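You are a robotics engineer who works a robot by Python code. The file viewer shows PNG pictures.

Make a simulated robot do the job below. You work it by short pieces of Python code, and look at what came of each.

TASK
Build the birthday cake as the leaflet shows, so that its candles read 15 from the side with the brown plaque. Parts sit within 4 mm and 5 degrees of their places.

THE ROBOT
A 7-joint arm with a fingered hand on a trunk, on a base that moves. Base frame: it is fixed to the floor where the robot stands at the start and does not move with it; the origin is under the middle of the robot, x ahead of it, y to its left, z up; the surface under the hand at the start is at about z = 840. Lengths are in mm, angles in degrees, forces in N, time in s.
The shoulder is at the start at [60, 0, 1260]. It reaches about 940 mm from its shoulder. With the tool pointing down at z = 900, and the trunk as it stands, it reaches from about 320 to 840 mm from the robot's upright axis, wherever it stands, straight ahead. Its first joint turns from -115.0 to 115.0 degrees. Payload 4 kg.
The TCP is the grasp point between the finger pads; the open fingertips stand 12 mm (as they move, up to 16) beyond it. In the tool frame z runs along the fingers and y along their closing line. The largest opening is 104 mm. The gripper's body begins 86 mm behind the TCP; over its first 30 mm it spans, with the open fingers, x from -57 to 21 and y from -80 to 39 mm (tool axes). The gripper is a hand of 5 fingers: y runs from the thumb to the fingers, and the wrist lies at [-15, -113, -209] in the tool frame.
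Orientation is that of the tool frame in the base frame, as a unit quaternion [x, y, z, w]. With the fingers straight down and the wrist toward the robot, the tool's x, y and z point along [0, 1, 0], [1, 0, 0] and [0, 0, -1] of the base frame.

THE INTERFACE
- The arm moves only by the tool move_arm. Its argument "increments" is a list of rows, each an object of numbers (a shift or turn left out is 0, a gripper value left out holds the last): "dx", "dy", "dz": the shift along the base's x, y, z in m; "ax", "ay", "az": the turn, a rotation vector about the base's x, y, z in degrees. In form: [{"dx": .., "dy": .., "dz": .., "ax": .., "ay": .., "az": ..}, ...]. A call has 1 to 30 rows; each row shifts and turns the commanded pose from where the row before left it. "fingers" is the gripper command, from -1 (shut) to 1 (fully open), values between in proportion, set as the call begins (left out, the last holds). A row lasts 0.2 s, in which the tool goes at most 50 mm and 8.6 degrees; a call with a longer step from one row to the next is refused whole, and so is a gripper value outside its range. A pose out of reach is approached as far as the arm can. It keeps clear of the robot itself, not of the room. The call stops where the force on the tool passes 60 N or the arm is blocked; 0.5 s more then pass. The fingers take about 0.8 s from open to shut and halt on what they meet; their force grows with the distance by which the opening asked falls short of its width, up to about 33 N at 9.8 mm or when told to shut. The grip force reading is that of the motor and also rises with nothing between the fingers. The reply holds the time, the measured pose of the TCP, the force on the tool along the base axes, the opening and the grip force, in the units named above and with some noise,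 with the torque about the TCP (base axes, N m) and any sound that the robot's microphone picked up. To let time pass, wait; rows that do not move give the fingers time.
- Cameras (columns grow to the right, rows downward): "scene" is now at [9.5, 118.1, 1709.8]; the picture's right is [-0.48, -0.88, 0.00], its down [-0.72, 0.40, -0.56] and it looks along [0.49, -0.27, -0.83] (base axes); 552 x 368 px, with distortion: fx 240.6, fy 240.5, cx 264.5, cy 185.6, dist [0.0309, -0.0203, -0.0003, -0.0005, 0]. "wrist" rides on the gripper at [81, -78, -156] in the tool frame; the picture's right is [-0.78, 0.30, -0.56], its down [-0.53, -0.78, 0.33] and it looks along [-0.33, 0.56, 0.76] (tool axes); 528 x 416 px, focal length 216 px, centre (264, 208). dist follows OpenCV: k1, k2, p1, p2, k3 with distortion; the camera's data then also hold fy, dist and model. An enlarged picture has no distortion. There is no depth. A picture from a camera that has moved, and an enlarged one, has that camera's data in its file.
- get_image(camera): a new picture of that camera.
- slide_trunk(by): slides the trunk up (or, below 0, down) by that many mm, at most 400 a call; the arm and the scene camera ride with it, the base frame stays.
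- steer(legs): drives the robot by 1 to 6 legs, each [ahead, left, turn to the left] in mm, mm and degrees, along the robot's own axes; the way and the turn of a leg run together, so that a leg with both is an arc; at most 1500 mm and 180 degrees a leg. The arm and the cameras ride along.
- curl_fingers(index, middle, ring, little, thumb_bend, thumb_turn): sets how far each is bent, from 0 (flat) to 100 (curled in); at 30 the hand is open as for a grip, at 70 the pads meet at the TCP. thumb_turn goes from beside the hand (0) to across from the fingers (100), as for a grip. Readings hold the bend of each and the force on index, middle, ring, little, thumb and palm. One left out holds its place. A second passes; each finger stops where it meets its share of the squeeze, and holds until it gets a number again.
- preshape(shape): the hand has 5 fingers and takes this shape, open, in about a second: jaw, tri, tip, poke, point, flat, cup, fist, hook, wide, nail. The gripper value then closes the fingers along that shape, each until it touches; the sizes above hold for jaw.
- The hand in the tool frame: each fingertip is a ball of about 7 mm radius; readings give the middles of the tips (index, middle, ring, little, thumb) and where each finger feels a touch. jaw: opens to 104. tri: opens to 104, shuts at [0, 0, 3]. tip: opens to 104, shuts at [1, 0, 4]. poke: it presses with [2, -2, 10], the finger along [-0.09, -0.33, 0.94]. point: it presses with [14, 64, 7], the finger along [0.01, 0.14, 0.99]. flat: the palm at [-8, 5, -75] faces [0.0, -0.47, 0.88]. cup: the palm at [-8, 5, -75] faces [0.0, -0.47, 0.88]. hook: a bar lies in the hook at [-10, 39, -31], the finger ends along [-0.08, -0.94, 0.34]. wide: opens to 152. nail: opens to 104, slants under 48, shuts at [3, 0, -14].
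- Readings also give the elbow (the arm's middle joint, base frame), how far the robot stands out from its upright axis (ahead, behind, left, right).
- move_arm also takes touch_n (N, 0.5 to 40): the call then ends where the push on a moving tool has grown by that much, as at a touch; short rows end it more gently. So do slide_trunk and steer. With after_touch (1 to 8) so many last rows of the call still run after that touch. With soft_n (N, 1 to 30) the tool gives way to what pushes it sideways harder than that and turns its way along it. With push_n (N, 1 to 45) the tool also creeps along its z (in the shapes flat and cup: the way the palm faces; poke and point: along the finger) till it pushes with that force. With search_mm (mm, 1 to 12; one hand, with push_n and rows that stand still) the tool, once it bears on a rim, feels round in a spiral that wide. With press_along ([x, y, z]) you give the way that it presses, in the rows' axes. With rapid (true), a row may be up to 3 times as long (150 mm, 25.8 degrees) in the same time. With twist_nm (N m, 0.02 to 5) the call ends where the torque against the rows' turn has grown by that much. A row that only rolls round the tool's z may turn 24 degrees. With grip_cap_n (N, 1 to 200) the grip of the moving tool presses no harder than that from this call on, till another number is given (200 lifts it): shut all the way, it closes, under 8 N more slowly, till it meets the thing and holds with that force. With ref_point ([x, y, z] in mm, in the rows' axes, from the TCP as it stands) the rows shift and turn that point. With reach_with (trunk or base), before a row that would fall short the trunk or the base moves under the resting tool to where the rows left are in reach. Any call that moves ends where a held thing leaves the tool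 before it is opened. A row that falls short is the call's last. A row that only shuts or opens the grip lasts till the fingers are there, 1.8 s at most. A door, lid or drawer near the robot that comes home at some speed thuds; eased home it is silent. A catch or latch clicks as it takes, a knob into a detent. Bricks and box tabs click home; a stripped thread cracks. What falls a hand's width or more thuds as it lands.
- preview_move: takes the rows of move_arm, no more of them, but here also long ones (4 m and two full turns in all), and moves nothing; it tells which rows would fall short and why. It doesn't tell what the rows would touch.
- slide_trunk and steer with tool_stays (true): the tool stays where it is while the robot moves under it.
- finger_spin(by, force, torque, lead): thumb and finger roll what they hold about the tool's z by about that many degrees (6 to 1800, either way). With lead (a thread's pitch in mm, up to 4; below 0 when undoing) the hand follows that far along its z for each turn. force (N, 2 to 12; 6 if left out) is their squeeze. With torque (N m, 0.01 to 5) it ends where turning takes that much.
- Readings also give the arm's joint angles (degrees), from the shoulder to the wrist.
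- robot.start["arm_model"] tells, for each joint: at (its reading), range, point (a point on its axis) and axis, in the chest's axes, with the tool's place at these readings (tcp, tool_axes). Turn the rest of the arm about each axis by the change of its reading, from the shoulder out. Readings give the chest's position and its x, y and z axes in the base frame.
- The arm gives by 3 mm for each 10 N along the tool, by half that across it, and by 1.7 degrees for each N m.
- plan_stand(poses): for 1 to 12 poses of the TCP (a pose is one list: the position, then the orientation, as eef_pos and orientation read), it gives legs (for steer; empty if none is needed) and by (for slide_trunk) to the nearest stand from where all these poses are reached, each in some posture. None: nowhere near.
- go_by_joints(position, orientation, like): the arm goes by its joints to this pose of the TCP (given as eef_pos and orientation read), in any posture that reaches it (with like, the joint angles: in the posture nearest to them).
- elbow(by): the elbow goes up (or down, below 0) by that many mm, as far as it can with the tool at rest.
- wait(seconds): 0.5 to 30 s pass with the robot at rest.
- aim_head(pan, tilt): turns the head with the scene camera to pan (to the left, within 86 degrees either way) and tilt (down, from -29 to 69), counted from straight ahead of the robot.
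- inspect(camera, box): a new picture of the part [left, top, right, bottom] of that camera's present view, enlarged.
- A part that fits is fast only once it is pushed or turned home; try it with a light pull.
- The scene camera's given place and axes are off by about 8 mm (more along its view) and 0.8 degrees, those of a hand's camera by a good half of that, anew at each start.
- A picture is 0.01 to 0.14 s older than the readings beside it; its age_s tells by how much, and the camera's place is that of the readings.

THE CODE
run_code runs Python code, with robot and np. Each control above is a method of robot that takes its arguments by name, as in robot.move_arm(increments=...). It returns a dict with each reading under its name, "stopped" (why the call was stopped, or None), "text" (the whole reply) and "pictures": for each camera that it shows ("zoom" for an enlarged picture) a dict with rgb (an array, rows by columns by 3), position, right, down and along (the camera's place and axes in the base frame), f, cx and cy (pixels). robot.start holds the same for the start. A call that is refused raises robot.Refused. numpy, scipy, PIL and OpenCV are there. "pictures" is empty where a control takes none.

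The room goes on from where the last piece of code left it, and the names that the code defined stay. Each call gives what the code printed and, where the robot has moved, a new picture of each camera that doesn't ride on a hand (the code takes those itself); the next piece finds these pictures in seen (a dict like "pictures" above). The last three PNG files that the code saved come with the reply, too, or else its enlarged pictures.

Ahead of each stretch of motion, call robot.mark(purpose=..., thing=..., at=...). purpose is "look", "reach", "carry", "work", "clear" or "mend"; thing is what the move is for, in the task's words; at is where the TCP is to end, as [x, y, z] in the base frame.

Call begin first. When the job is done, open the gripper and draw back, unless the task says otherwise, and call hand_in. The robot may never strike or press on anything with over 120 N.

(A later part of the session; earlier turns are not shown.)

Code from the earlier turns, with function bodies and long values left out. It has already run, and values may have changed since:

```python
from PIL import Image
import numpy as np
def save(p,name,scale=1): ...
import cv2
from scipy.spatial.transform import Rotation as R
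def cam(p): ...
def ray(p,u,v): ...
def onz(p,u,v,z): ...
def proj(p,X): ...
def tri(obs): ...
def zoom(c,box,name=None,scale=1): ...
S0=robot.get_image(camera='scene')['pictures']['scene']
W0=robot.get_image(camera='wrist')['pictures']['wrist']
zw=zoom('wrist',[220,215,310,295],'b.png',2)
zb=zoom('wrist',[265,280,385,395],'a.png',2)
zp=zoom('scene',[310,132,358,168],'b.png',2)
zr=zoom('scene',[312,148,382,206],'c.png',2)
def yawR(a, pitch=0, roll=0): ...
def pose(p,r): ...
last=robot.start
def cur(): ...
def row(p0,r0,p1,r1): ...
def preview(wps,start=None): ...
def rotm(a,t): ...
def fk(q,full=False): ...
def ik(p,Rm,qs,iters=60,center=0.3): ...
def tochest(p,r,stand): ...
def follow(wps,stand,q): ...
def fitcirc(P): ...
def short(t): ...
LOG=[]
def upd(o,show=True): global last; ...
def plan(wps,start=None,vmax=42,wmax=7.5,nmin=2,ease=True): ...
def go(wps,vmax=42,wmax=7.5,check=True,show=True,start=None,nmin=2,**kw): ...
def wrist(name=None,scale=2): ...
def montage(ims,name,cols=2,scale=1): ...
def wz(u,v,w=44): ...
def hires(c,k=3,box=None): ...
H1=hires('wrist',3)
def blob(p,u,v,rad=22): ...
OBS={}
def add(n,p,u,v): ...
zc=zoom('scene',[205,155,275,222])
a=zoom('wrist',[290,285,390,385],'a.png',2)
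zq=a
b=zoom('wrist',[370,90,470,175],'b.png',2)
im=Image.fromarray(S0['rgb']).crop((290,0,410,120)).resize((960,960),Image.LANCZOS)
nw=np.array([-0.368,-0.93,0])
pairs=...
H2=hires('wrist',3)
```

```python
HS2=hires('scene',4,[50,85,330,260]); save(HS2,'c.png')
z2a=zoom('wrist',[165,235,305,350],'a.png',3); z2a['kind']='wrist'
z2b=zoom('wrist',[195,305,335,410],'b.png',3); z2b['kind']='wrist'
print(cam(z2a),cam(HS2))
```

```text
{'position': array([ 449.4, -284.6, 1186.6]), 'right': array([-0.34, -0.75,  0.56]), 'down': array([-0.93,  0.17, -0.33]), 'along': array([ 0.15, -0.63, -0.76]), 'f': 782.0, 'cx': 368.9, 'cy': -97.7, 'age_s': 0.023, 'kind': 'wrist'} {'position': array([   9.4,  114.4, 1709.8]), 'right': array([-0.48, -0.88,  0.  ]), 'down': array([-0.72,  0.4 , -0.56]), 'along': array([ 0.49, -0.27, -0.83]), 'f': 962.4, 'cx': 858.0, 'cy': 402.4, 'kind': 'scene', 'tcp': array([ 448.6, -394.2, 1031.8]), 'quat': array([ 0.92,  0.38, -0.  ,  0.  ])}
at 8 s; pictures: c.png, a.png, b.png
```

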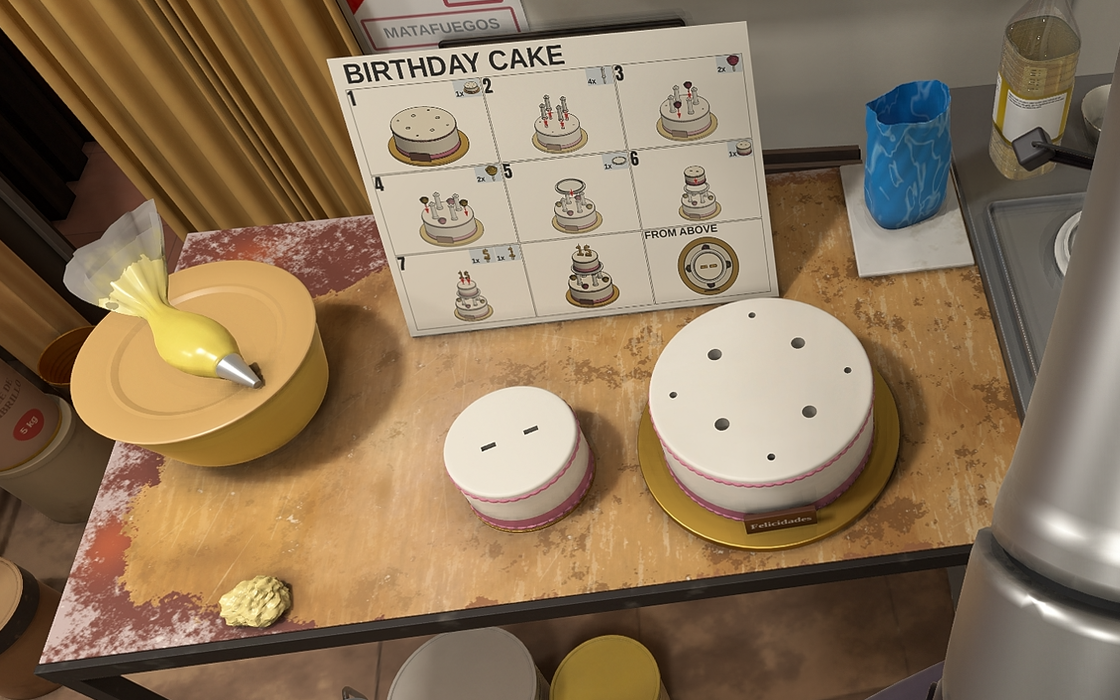

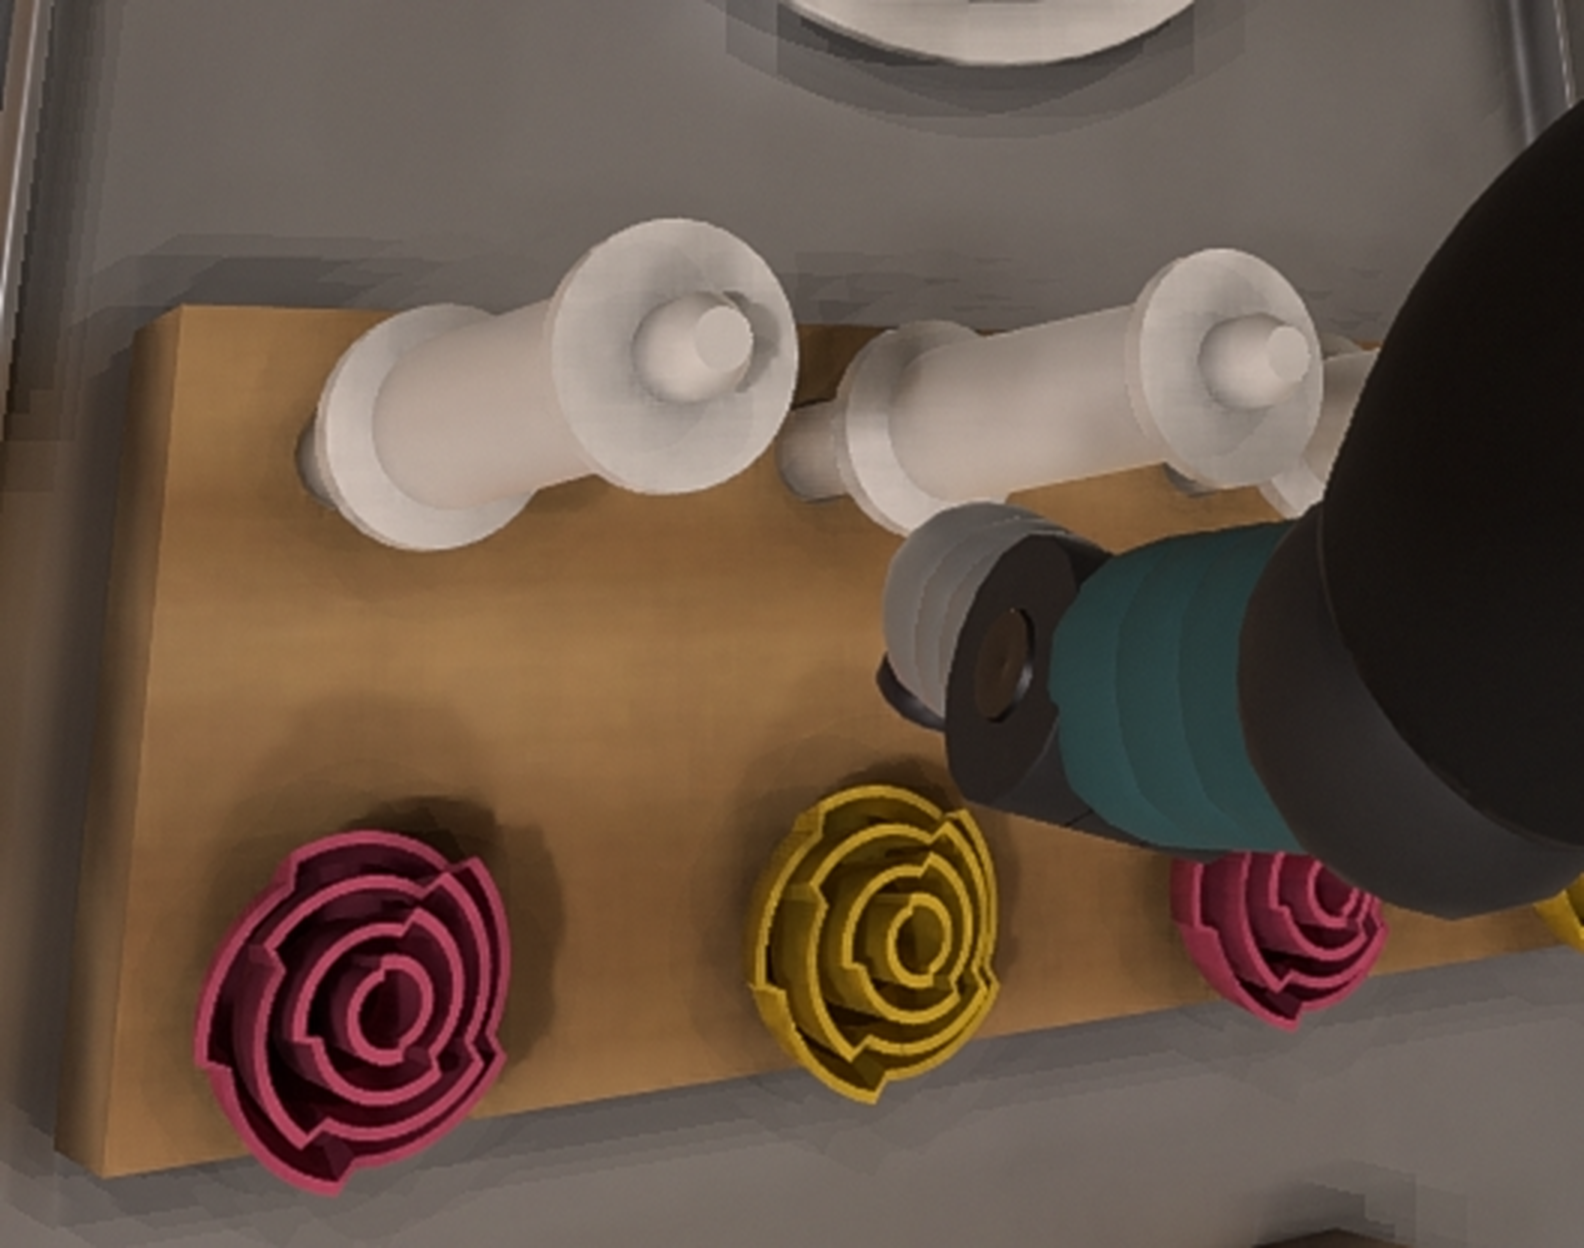

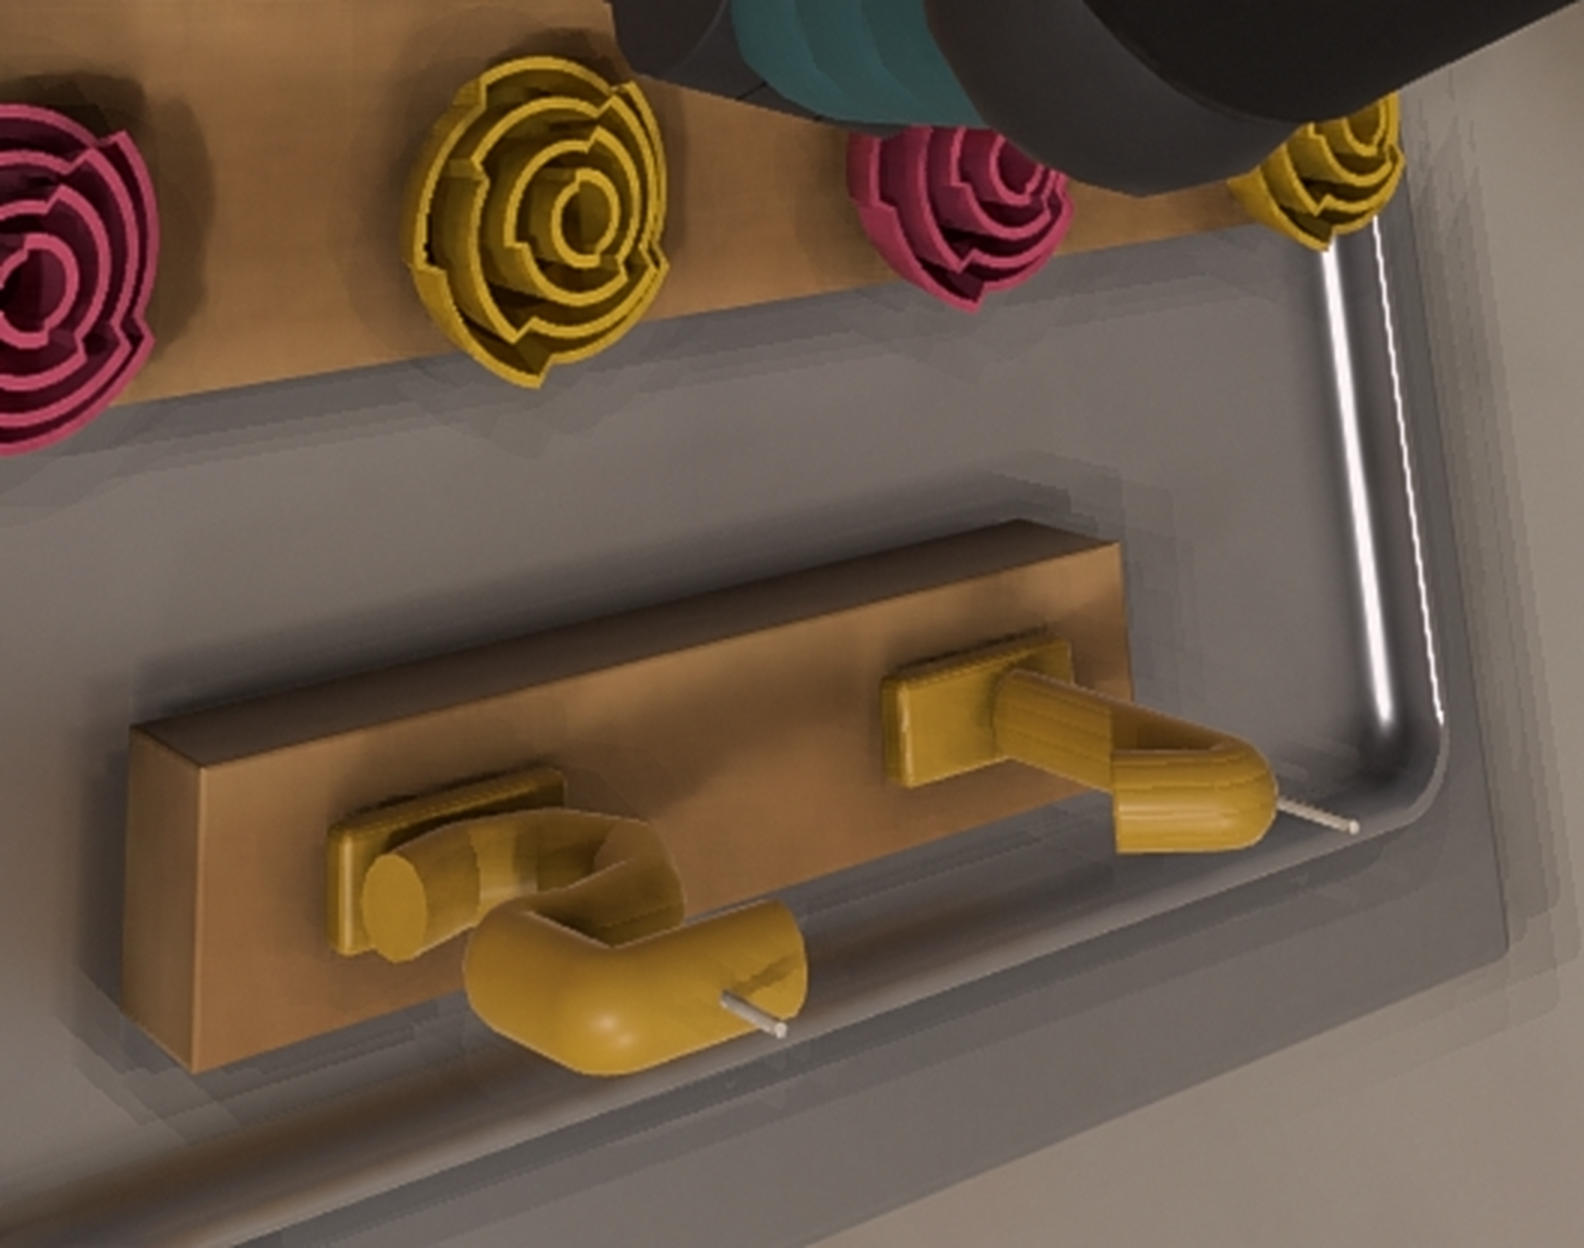

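```python
for n,(u,v) in dict(ro1=(390,1008),ro2=(920,937),rkA=(104,1178),rkA0=(56,1150),pin1=(724,338),pin2=(1288,353),rkB=(183,305)).items(): add(n,z2a,u/3,v/3)
for n,(u,v) in dict(cbA=(196,1073),cbB=(205,769),cbD=(1119,543),wick5=(781,1029),wick1=(1354,827),cbA0=(121,1017),cbB0=(132,726)).items(): add(n,z2b,u/3,v/3)
add('cbA0',zq,311/2,650/2);add('cbB0',zq,325/2,538/2);add('cbA0',zr,397/2,723/2);add('rkB',zr,113/2,298/2)
add('pin1',zp,344/2,522/2);add('pin2',zp,690/2,481/2)
for n,(u,v) in dict(FL=(722,424),BR=(797,343),FR=(809,411),BL=(714,354),rF=(771,457),rR=(847,370),rL=(673,395),rB=(751,315),sL=(488,446),sR=(531,430)).items():
    c,_=blob(HS2,u,v,14); add(n,HS2,*c)
def vkey(p): return (p['kind'],)+tuple(np.round(p['position'],1))
CAL=dict(wrist=np.zeros(6),scene=np.zeros(6)); VIEW={}
def corr(p,e=None,w=None):
    if e is None: e=CAL[p['kind']]
    if w is None: w=VIEW.get(vkey(p),np.zeros(6))
    M=np.array([p['right'],p['down'],p['along']],float).T
    U,_,Vt=np.linalg.svd(M);M=U@Vt
    q=dict(p); q['position']=np.array(p['position'])+M@(e[:3]+w[:3])
    M=M@R.from_rotvec(np.radians(e[3:]+w[3:])).as_matrix()
    q['right'],q['down'],q['along']=M.T
    return q
def ortho(p,x0,x1,y0,y1,z,res=0.5):
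    xs=np.arange(x1,x0,-res);ys=np.arange(y1,y0,-res)
    Y,X=np.meshgrid(ys,xs); uv=proj(p,np.c_[X.ravel(),Y.ravel(),np.full(X.size,z)])-0.5
    im=cv2.remap(p['rgb'],uv[:,0].reshape(X.shape).astype(np.float32),uv[:,1].reshape(X.shape).astype(np.float32),cv2.INTER_CUBIC)
    return im,xs,ys
def tabmatch(pa,pb,tag,z=840,box=(280,900,-480,650),step=30,hw=22,sr=24,thr=0.8,res=0.6):
    ca,cb=corr(pa),corr(pb)
    A,xs,ys=ortho(ca,*box,z,res);B,_,_=ortho(cb,*box,z,res)
    def prep(I):
        g=cv2.cvtColor(I,cv2.COLOR_RGB2GRAY).astype(np.float32); h=cv2.cvtColor(I,cv2.COLOR_RGB2HSV)
        ok=(h[...,0]>7)&(h[...,0]<19)&(h[...,1]>60)&(h[...,2]>70)
        return cv2.GaussianBlur(g,(0,0),1.5)-cv2.GaussianBlur(g,(0,0),8),ok
    ga,oa=prep(A);gb,ob=prep(B);n=0;st=int(step/res);ds=[]
    for i in range(hw+sr,len(xs)-hw-sr-1,st):
        for j in range(hw+sr,len(ys)-hw-sr-1,st):
            if oa[i-hw-6:i+hw+7,j-hw-6:j+hw+7].mean()<0.98 or ob[i-hw:i+hw+1,j-hw:j+hw+1].mean()<0.9: continue
            T=ga[i-hw:i+hw+1,j-hw:j+hw+1]
            if T.std()<2: continue
            gy,gx=np.gradient(T); ev=np.linalg.eigvalsh([[(gx*gx).sum(),(gx*gy).sum()],[(gx*gy).sum(),(gy*gy).sum()]])
            if ev[0]/ev[1]<0.25: continue
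            m=cv2.matchTemplate(gb[i-hw-sr:i+hw+sr+1,j-hw-sr:j+hw+sr+1],T,cv2.TM_CCOEFF_NORMED)
            a,b_=np.unravel_index(m.argmax(),m.shape)
            if m.max()<thr or a in(0,2*sr) or b_ in(0,2*sr): continue
            da=a-sr+0.5*(m[a-1,b_]-m[a+1,b_])/(m[a-1,b_]-2*m[a,b_]+m[a+1,b_]); db=b_-sr+0.5*(m[a,b_-1]-m[a,b_+1])/(m[a,b_-1]-2*m[a,b_]+m[a,b_+1])
            nm='T_%s_%d_%d'%(tag,i,j); OBS[nm]=[]
            add(nm,pa,*proj(ca,[xs[i],ys[j],z])[0]); add(nm,pb,*proj(cb,[xs[i]-da*res,ys[j]-db*res,z])[0]); n+=1; ds.append((-da*res,-db*res))
    print(tag,n,np.median(ds,0) if n else '')
tabmatch(HS2,H1,'s1');tabmatch(HS2,H2,'s2');tabmatch(H1,H2,'12');tabmatch(HS2,W0,'s0',thr=0.7);tabmatch(H1,zw,'1w',step=15);tabmatch(H1,zb,'1b',step=15)
zf=zoom('wrist',[250,185,305,240],'a.png',2); zf['kind']='wrist'
```

```text
s1 51 [-8.79  7.89]
s2 27 [-9.36  8.81]
12 14 [-2.76 -1.79]
s0 71 [-4.63  5.89]
1w 14 [ 4.72 -1.02]
1b 1 [ 3.35 -1.39]
at 8 s; pictures: a.png
```

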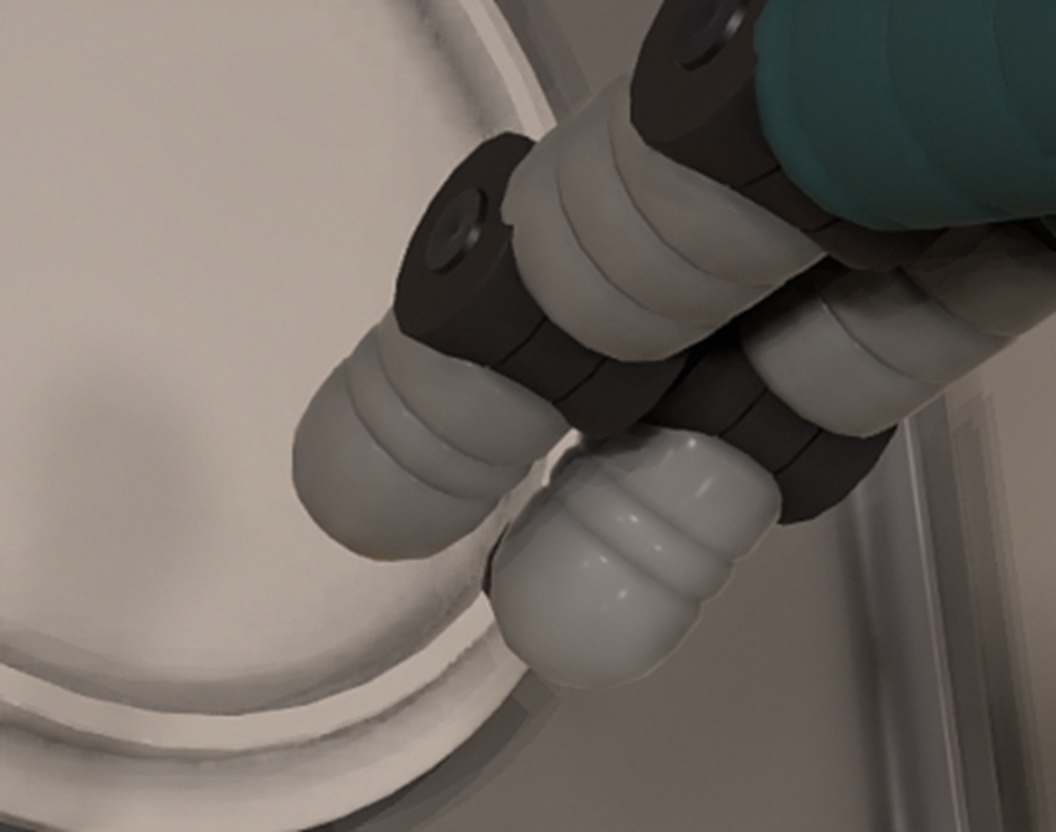

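```python
from scipy.sparse import lil_matrix
KNOWN=[]  # (cam,u,v,X,sigma_mm)
HOLES=['FL','BR','FR','BL','rF','rR','rB','rL']
PTS={}
def BA(verbose=True,skip=()):
    names=[n for n in OBS if len({vkey(o[0]) for o in OBS[n]})>=2 and n not in skip]
    views=sorted({vkey(o[0]) for n in names for o in OBS[n]}|{vkey(k[0]) for k in KNOWN})
    vi={v:i for i,v in enumerate(views)}
    # pack observations
    P=[];M=[];D=[];K=[];V=[];I=[];SG=[]
    def pack(p,u,v,i,sg):
        Mx=np.array([p['right'],p['down'],p['along']],float).T;U,_,Vt=np.linalg.svd(Mx);Mx=U@Vt
        o,d=ray(p,u,v);P.append(o);M.append(Mx);D.append(Mx.T@d);K.append(0 if p['kind']=='wrist' else 1);V.append(vi[vkey(p)]);I.append(i);SG.append(sg)
    for i,n in enumerate(names):
        for p,u,v in OBS[n]: pack(p,u,v,i,(0.5 if n.startswith('T_') else 0.3)*(1 if p['kind']=='wrist' else 1.5))
    for k,(p,u,v,X,sg) in enumerate(KNOWN): pack(p,u,v,len(names)+k,sg)
    P,M,D,K,V,I,SG=map(np.array,(P,M,D,K,V,I,SG))
    X0=np.array([PTS.get(n,tri(OBS[n])[0]) for n in names]); XK=np.array([k[3] for k in KNOWN]).reshape(-1,3)
    isT=np.array([n.startswith('T_') for n in names]); isH=np.array([n in HOLES for n in names])
    nv=len(views); x0=np.r_[CAL['wrist'],CAL['scene'],np.zeros(6*nv),840,935,X0.ravel()]; o=12+6*nv+2
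    sv=np.array([[.3,.3,.3,.05,.05,.05] if v[0]=='wrist' else [.5,.5,.5,.03,.03,.03] for v in views])
    def res(x):
        E=x[:12].reshape(2,6)[K]+x[12:12+6*nv].reshape(nv,6)[V]; X=np.vstack([x[o:].reshape(-1,3),XK])
        pos=P+np.einsum('nij,nj->ni',M,E[:,:3]); d=np.einsum('nij,nj->ni',M,R.from_rotvec(np.radians(E[:,3:])).apply(D))
        r=np.cross(X[I]-pos,d)/SG[:,None]
        Xp=X[:len(names)]
        return np.r_[r.ravel(),x[:3]/3,x[3:6]/0.35,x[6:9]/6,x[9:12]/0.6,(x[12:12+6*nv].reshape(nv,6)/sv).ravel(),(Xp[isT,2]-x[o-2])/0.2,(Xp[isH,2]-x[o-1])/0.1]
    nr=len(res(x0)); Sp=lil_matrix((nr,len(x0)),dtype=int)
    for k in range(len(I)):
        rr=slice(3*k,3*k+3); Sp[rr,6*K[k]:6*K[k]+6]=1; Sp[rr,12+6*V[k]:18+6*V[k]]=1
        if I[k]<len(names): Sp[rr,o+3*I[k]:o+3*I[k]+3]=1
    k=3*len(I)
    for j in range(12+6*nv): Sp[k+j,j]=1
    k+=12+6*nv
    for j in np.nonzero(isT)[0]: Sp[k,o+3*j+2]=1;Sp[k,o-2]=1;k+=1
    for j in np.nonzero(isH)[0]: Sp[k,o+3*j+2]=1;Sp[k,o-1]=1;k+=1
    from scipy.optimize._numdiff import approx_derivative, group_columns
    import scipy.sparse as sp
    Sp=Sp.tocsr(); grp=group_columns(Sp); x=x0.copy()
    for it in range(12):
        r=res(x); J=approx_derivative(res,x,method='2-point',abs_step=1e-4,sparsity=(Sp,grp))
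        w=np.ones(nr); rn=np.linalg.norm(r[:3*len(I)].reshape(-1,3),axis=1); w[:3*len(I)]=np.repeat(1/(1+(rn/(2.5 if it>2 else 30))**2),3)
        H=(J.T@sp.diags(w)@J).toarray()+1e-6*np.eye(len(x)); x=x-np.linalg.solve(H,J.T@(w*r))
    C=np.sqrt(np.diag(np.linalg.inv(H)))
    CAL['wrist']=x[:6];CAL['scene']=x[6:12]
    for v in views: VIEW[v]=x[12+6*vi[v]:18+6*vi[v]]
    for i,n in enumerate(names): PTS[n]=x[o+3*i:o+3*i+3]
    rn=np.linalg.norm(res(x)[:3*len(I)].reshape(-1,3),axis=1)*SG
    print('wrist',x[:6],'+-',C[:6]);print('scene',x[6:12],'+-',C[6:12]);print('table z %.2f cake z %.2f'%(x[o-2],x[o-1]),C[o-2:o],'median res',np.median(rn).round(2))
    if verbose:
        for v in views: print(v[0],np.array(v[1:]),VIEW[v],np.median(rn[V==vi[v]]).round(2))
        for i,n in enumerate(names):
            if not isT[i]: print(n,PTS[n],'+-',C[o+3*i:o+3*i+3],rn[I==i])
        print('known',rn[I>=len(names)])
BA()
def toolpt(o,t): return np.array(o['eef_pos'])+R.from_quat(o['orientation']).apply(t)
for t in last['fingertips'][:2]:
    print('tips',proj(zf,toolpt(last,t))*2,proj(corr(zf),toolpt(last,t))*2, 7*2*zf['f']/np.linalg.norm(toolpt(last,t)-zf['position']))
```

```text
wrist [-0.42  0.29 -1.61 -0.03  0.19  0.51] +- [2.48 2.4  2.59 0.1  0.08 0.13]
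scene [ 2.99  3.3   1.14 -0.26 -0.36  0.28] +- [1.83 2.28 2.39 0.08 0.1  0.13]
table z 840.55 cake z 935.66 [3.03 2.93] median res 0.06
scene [   9.1  116.4 1709.9] [-0.03  0.01  0.01 -0.   -0.   -0.  ] 0.03
scene [   9.4  114.4 1709.8] [-0.    0.02  0.08  0.   -0.    0.  ] 0.1
scene [   9.5  118.1 1709.8] [ 0.05 -0.01 -0.08 -0.    0.   -0.  ] 0.24
wrist [ 409.1  403.5 1311.6] [-0.15  0.03  0.07 -0.   -0.05 -0.02] 0.04
wrist [ 431.7   61.5 1283.8] [ 0.32 -0.07 -0.11 -0.01  0.07  0.03] 0.04
wrist [ 449.4 -284.6 1186.6] [-0.17  0.04  0.03  0.01 -0.02  0.  ] 0.04
FL [503.31  -7.69 935.66] +- [2.52 2.45 2.93] [0.01 0.   0.01 0.03]
BR [ 554.51 -114.79  935.66] +- [2.7  2.59 2.93] [0.03 0.01 0.03 0.1 ]
FR [475.41 -86.82 935.66] +- [2.47 2.39 2.93] [0.05 0.03 0.02 0.05]
BL [582.4  -35.67 935.66] +- [2.75 2.65 2.93] [0.05 0.04 0.1 ]
rF [448.   -32.65 935.66] +- [2.38 2.31 2.93] [0.01 0.03 0.02 0.04]
rR [ 500.38 -142.3   935.66] +- [2.57 2.47 2.93] [0.04 0.05 0.04 0.08]
rB [609.9  -89.88 935.65] +- [2.84 2.74 2.93] [0.02 0.04 0.06]
rL [557.5   19.73 935.66] +- [2.67 2.6  2.93] [0.03 0.07 0.05]
sL [605.5  196.85 912.5 ] +- [2.82 2.77 2.99] [0.05 0.02 0.02 0.11]
sR [603.73 154.96 912.52] +- [2.8  2.75 2.99] [0.03 0.07 0.02 0.05]
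ro1 [ 382.36 -364.1   895.26] +- [2.44 2.36 3.01] [0.34 0.69 0.07]
ro2 [ 358.01 -427.58  895.76] +- [2.46 2.41 3.  ] [0.02 0.1  0.02]
ro3 [ 333.1  -491.49  895.  ] +- [2.5  2.56 3.03] [0.08 0.17]
ro4 [ 308.75 -555.    894.39] +- [2.55 2.65 3.03] [0.15 0.35]
rkA [ 375.76 -336.96  869.6 ] +- [2.4  2.31 3.03] [0.03 0.08 0.06]
rkA0 [ 375.79 -337.18  845.43] +- [2.4  2.32 3.07] [0.19 0.48 0.17]
cbA [ 294.21 -364.48  867.52] +- [2.24 2.17 3.03] [0.08 0.5  0.13]
cbB [ 320.08 -374.8   866.96] +- [2.31 2.24 3.04] [0.26 0.23 0.25]
cbC [ 244.36 -494.04  868.54] +- [2.32 2.4  3.07] [0.11 0.26]
cbD [ 269.51 -504.67  867.65] +- [2.39 2.4  3.03] [0.12 0.39 0.06]
wick5 [ 296.   -398.78  938.01] +- [2.28 2.2  2.93] [0.13 0.35 0.07]
wick1 [ 267.03 -473.24  938.21] +- [2.33 2.29 2.93] [0.1  0.12 0.07]
pin1 [ 440.25 -386.83  978.67] +- [2.61 2.54 3.05] [0.11 0.25]
pin2 [ 415.6  -449.94  979.49] +- [2.62 2.61 2.99] [0.04 0.08]
rkB [ 465.17 -371.83  869.05] +- [2.67 2.58 3.22] [0.02 0.04]
cbA0 [ 294.4  -364.04  846.01] +- [2.24 2.18 3.07] [0.25 0.39 1.02]
cbB0 [ 319.83 -374.71  844.48] +- [2.32 2.27 3.1 ] [0.16 0.16]
known []
tips [[270.94 385.59]] [[271.19 379.3 ]] 110.56853679029007
tips [[481.35 504.97]] [[480.82 496.03]] 107.559204986142
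at 8 s; pictures: none, as the robot has not moved
```

```python
def draw(p,items,name,scale=2,crop=None,c=True):
    q=corr(p) if c else p
    im=cv2.resize(p['rgb'],None,fx=scale,fy=scale,interpolation=cv2.INTER_CUBIC)
    for it in items:
        P=np.atleast_2d(it[0]); col=it[1] if len(it)>1 else (0,255,0)
        uv=proj(q,P)*scale-0.5
        if len(P)==1: cv2.drawMarker(im,tuple(int(round(x)) for x in uv[0]),col,cv2.MARKER_CROSS,12,1)
        else: cv2.polylines(im,[np.round(uv*16).astype(np.int32)],False,col,1,cv2.LINE_AA,4)
    if crop is not None: im=im[int(crop[1]*scale):int(crop[3]*scale),int(crop[0]*scale):int(crop[2]*scale)]
    if name: Image.fromarray(im).save(name)
    return im
def circ(c,r,n=(0,0,1)):
    n=np.array(n,float);n/=np.linalg.norm(n);a=np.cross(n,[0.3,0.9,0.1]);a/=np.linalg.norm(a);b=np.cross(n,a);t=np.linspace(0,2*np.pi,73)
    return np.array(c)+r*(np.cos(t)[:,None]*a+np.sin(t)[:,None]*b)
def tips(o,p): return [(circ(toolpt(o,t),7,toolpt(o,t)-p['position']),) for t in o['fingertips']]
draw(H2,tips(last,H2),'a.png',3,[650,500,1050,980])
draw(H1,tips(LOG[1],H1),'b.png',2.5,[650,500,1050,1050]);
print(R.from_quat(last['orientation']).inv().apply(H2['position']-np.array(last['eef_pos'])))
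```

```text
[  77.03  -76.42 -155.57]
at 8 s; pictures: a.png, b.png
```

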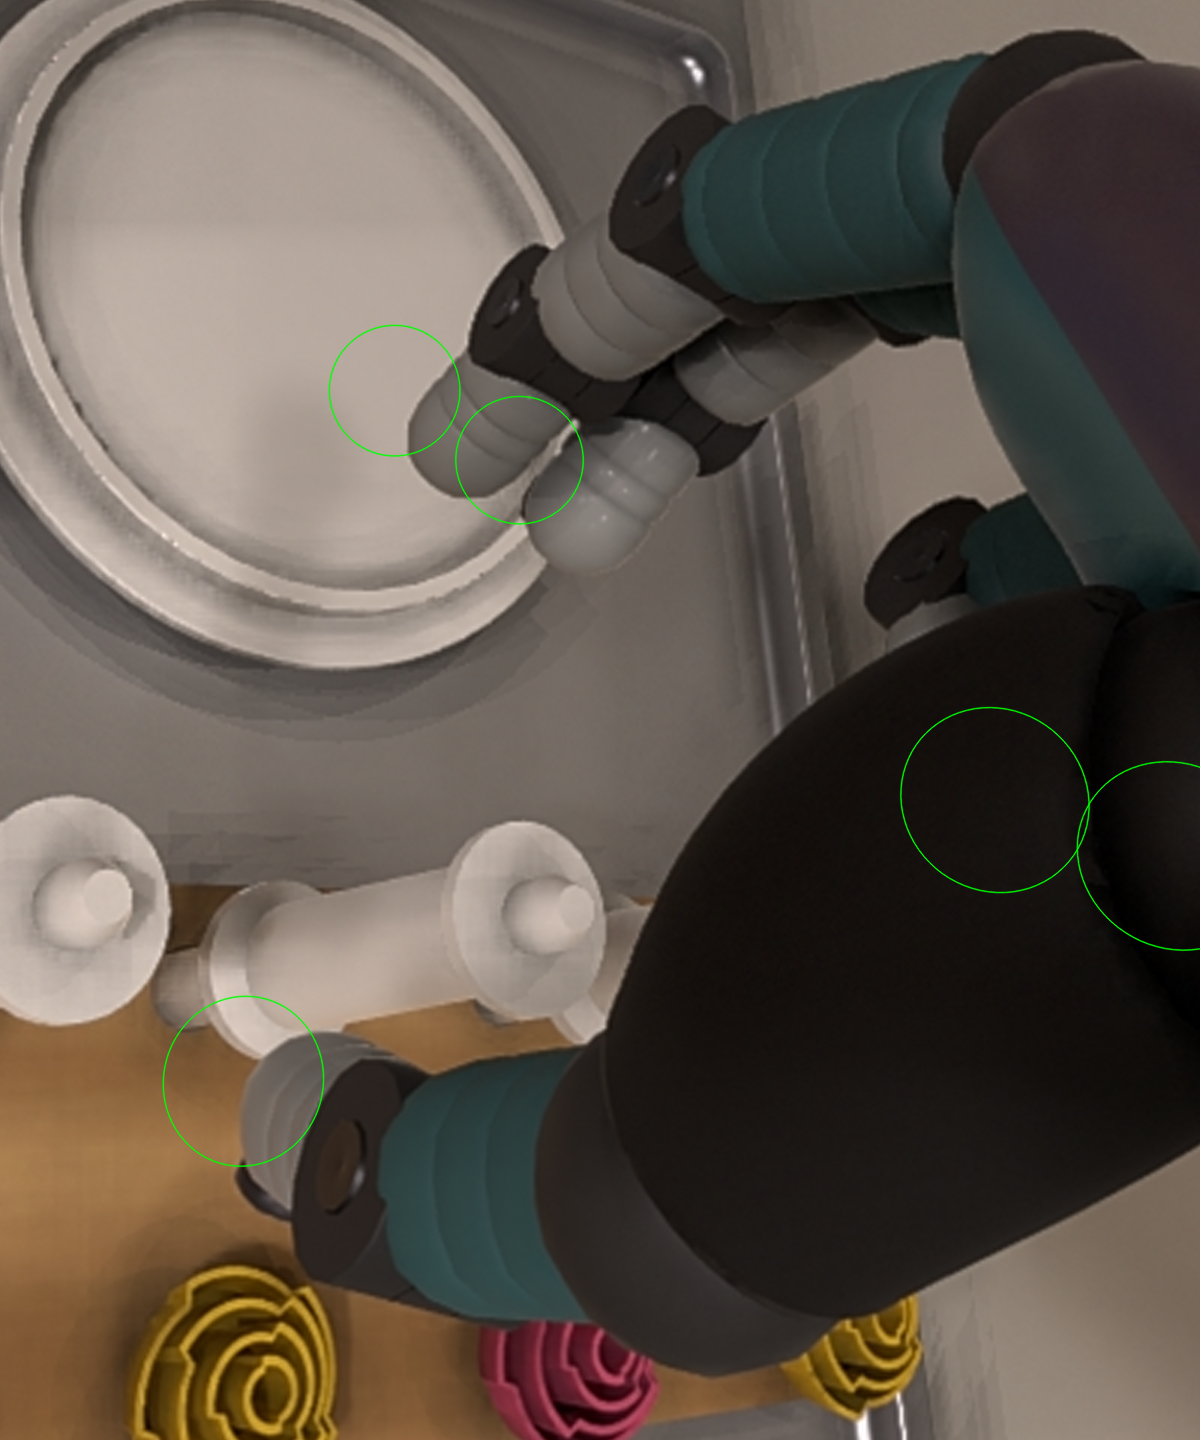

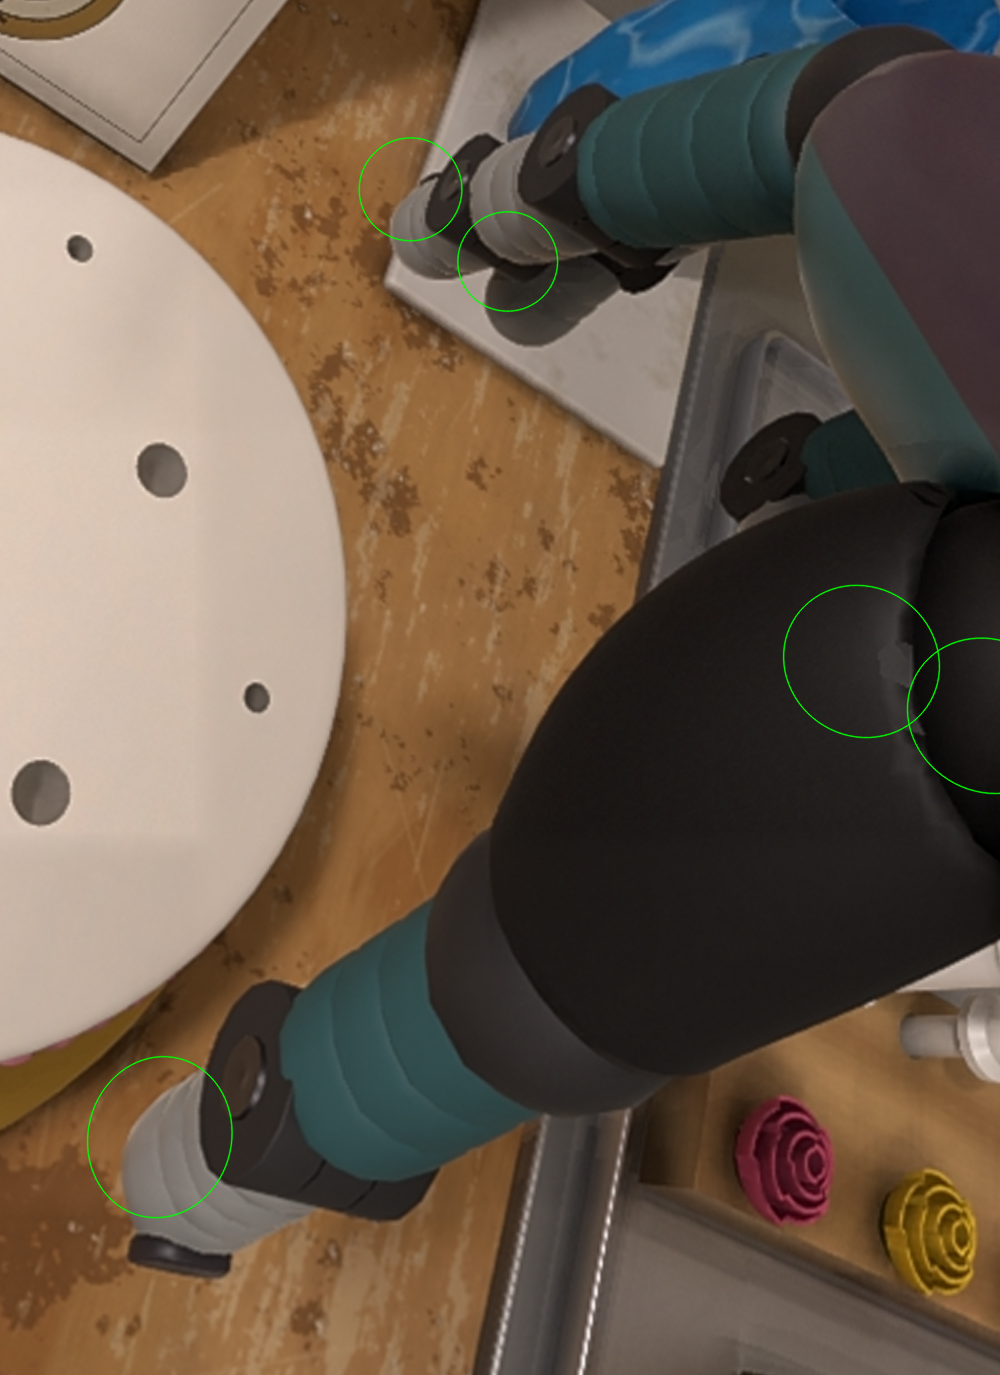

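```python
r=robot.get_image(camera='wrist'); print({k:v for k,v in r.items() if k!='pictures'})
def camM(p):
    M=np.array([p['right'],p['down'],p['along']],float).T;U,_,Vt=np.linalg.svd(M);return U@Vt
for o,p in ((robot.start,W0),(LOG[1],H1),(LOG[2],H2)):
    Rt=R.from_quat(o['orientation']); print(Rt.inv().apply(p['position']-np.array(o['eef_pos'])),(Rt.inv()*R.from_matrix(camM(p))).as_rotvec(degrees=True))
print(robot.preview_move(increments=[dict(dz=0.0)])['text'])
print(LOG[2]['text'])
```

```text
{'stopped': None, 'text': 'taken', 'taken': ''}
[  79.38  -78.02 -155.1 ] [-38.59  38.53 143.62]
[  80.72  -79.01 -154.23] [-38.65  38.42 143.46]
[  77.03  -76.42 -155.57] [-38.65  38.42 143.68]
every row is in reach
fingertips at the last pose, as now bent (base frame): [[477.0, -414.0, 1028.0], [465.0, -426.0, 1028.0], [423.0, -407.0, 1087.0], [415.0, -414.0, 1094.0], [420.0, -370.0, 1029.0]]
time: 7.5
eef_pos: [448.6, -394.2, 1031.8]
orientation: [0.924, 0.382, -0.002, 0.003]
ft_force: [-0.4, -0.1, 0.4]
ft_torque: [0.0, 0.02, 0.03]
gripper_width: 56.6
gripper_force: 0.1
shape: tri
bend: [48.0, 48.0, 95.0, 96.0, 49.0, 100.0]
finger forces: [0.0, 0.0, 0.0, 0.1, 0.0, 0.0]
fingertips: [[9.0, 35.6, 4.7], [-7.5, 36.5, 3.8], [-24.8, -7.2, -55.1], [-36.6, -7.4, -62.5], [0.0, -36.0, 3.1]]
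joint angles: [46.2, 41.3, -1.8, 102.4, 113.0, 2.3, -114.4]
elbow: [217.3, -168.3, 1522.8]
joints allow a turn about the tool's z of: [340.0, 0.0]
trunk travel left (down, up): [-840.0, 150.0]
robot x, y, heading: [2.6, 4.0, 0.0]
stands out: [501.0, 276.0, 276.0, 456.0]
chest position: [0.9, 0.3, 1259.5]
chest axes: [[1.0, 0.0, -0.0011], [0.0, 1.0, 0.0006], [0.0011, -0.0006, 1.0]]
head pan, tilt: [-29.0, 55.8]
at 8 s; pictures: scene
```

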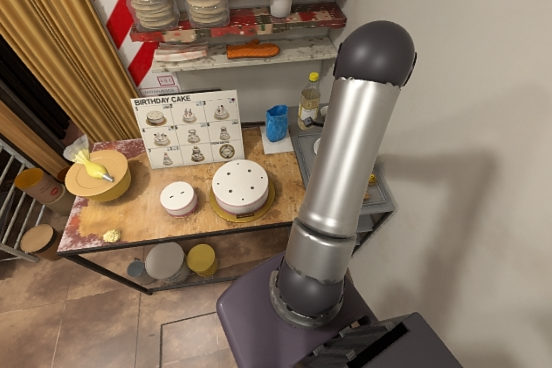

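```python
Rt=R.from_quat(robot.start['orientation'])
MT=Rt.inv().apply(W0['position']-np.array(robot.start['eef_pos'])); MR=Rt.inv()*R.from_matrix(camM(W0))
def tcp_of(p):
    Rt=R.from_matrix(camM(p))*MR.inv(); return np.array(p['position'])-Rt.apply(MT),Rt
def yaw_of(r): M=r.as_matrix(); return np.degrees(np.arctan2(M[1,1],M[0,1]))
for p in (H1,H2):
    t,r=tcp_of(p); print(t,yaw_of(r),r.as_matrix()[:,2]*57.3)
def toolpt(p,t): a,r=tcp_of(p); return a+r.apply(t)
def tips(o,p): return [(circ(toolpt(p,t),7,toolpt(p,t)-p['position']),) for t in np.array(o['fingertips'])[[0,1,4]]]
A=draw(H2,tips(last,H2),None,3,[680,540,950,1030])
B=draw(H1,tips(LOG[1],H1),None,3,[680,540,950,1030]);
montage([A,B],'a.png')
```

```text
[ 474.93  -40.33 1128.22] -21.731743435753692 [  0.05   0.29 -57.3 ]
[ 447.74 -396.95 1032.27] -45.14992038249364 [ -0.15  -0.39 -57.3 ]
at 8 s; pictures: a.png
```

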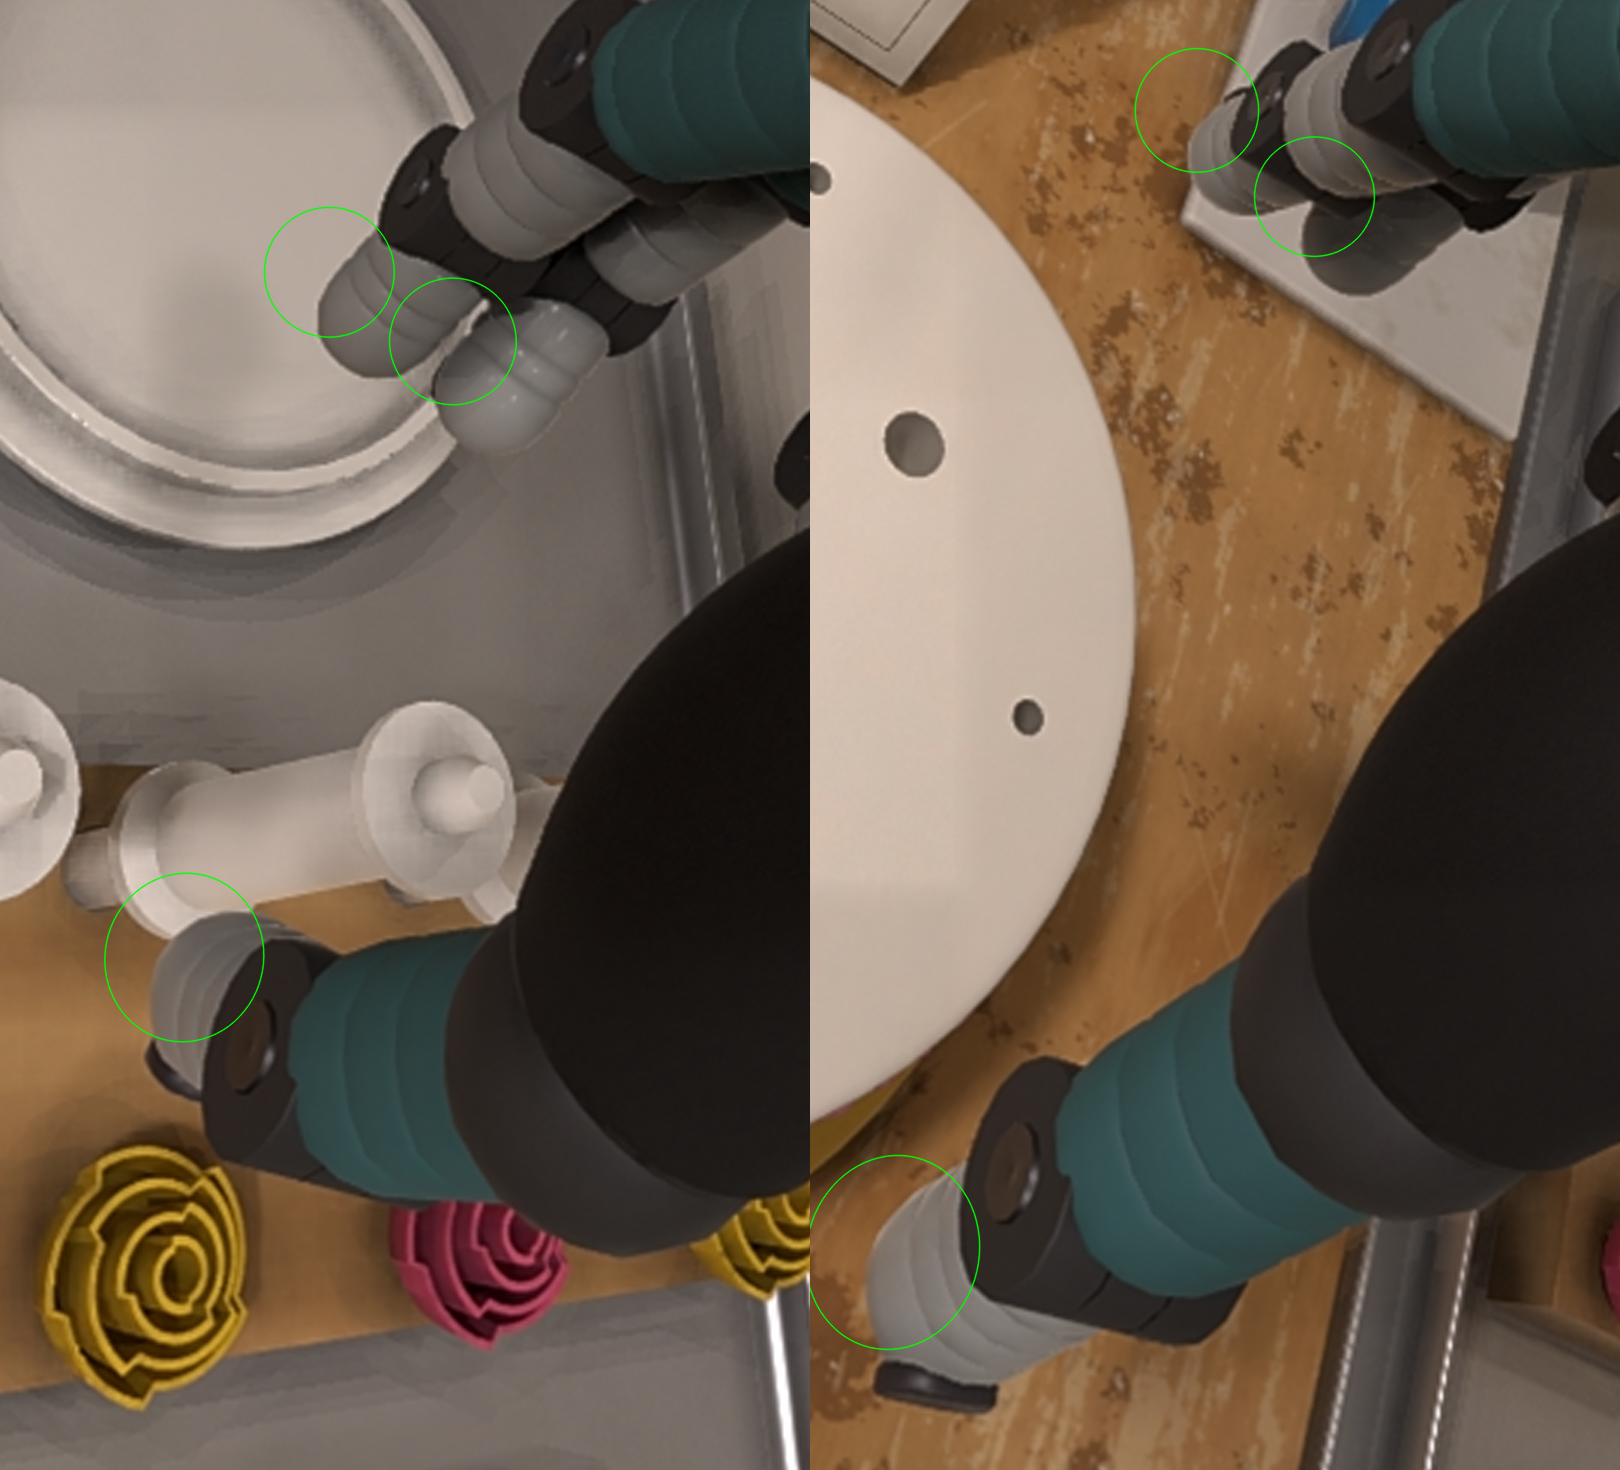

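```python
t=LOG[1]['fingertips'][4]; X=toolpt(H1,t); print(X,t)
A=draw(zc,[(circ(X,7,X-zc['position']),)],None,8,[225,40,325,150])
B=draw(H1,[(circ(X,7,X-H1['position']),)],None,6,[670,880,810,1030])
montage([A,B],'a.png')
```

```text
[ 418.88  -18.08 1125.98] [-0.1, -60.3, 2.3]
at 8 s; pictures: a.png
```

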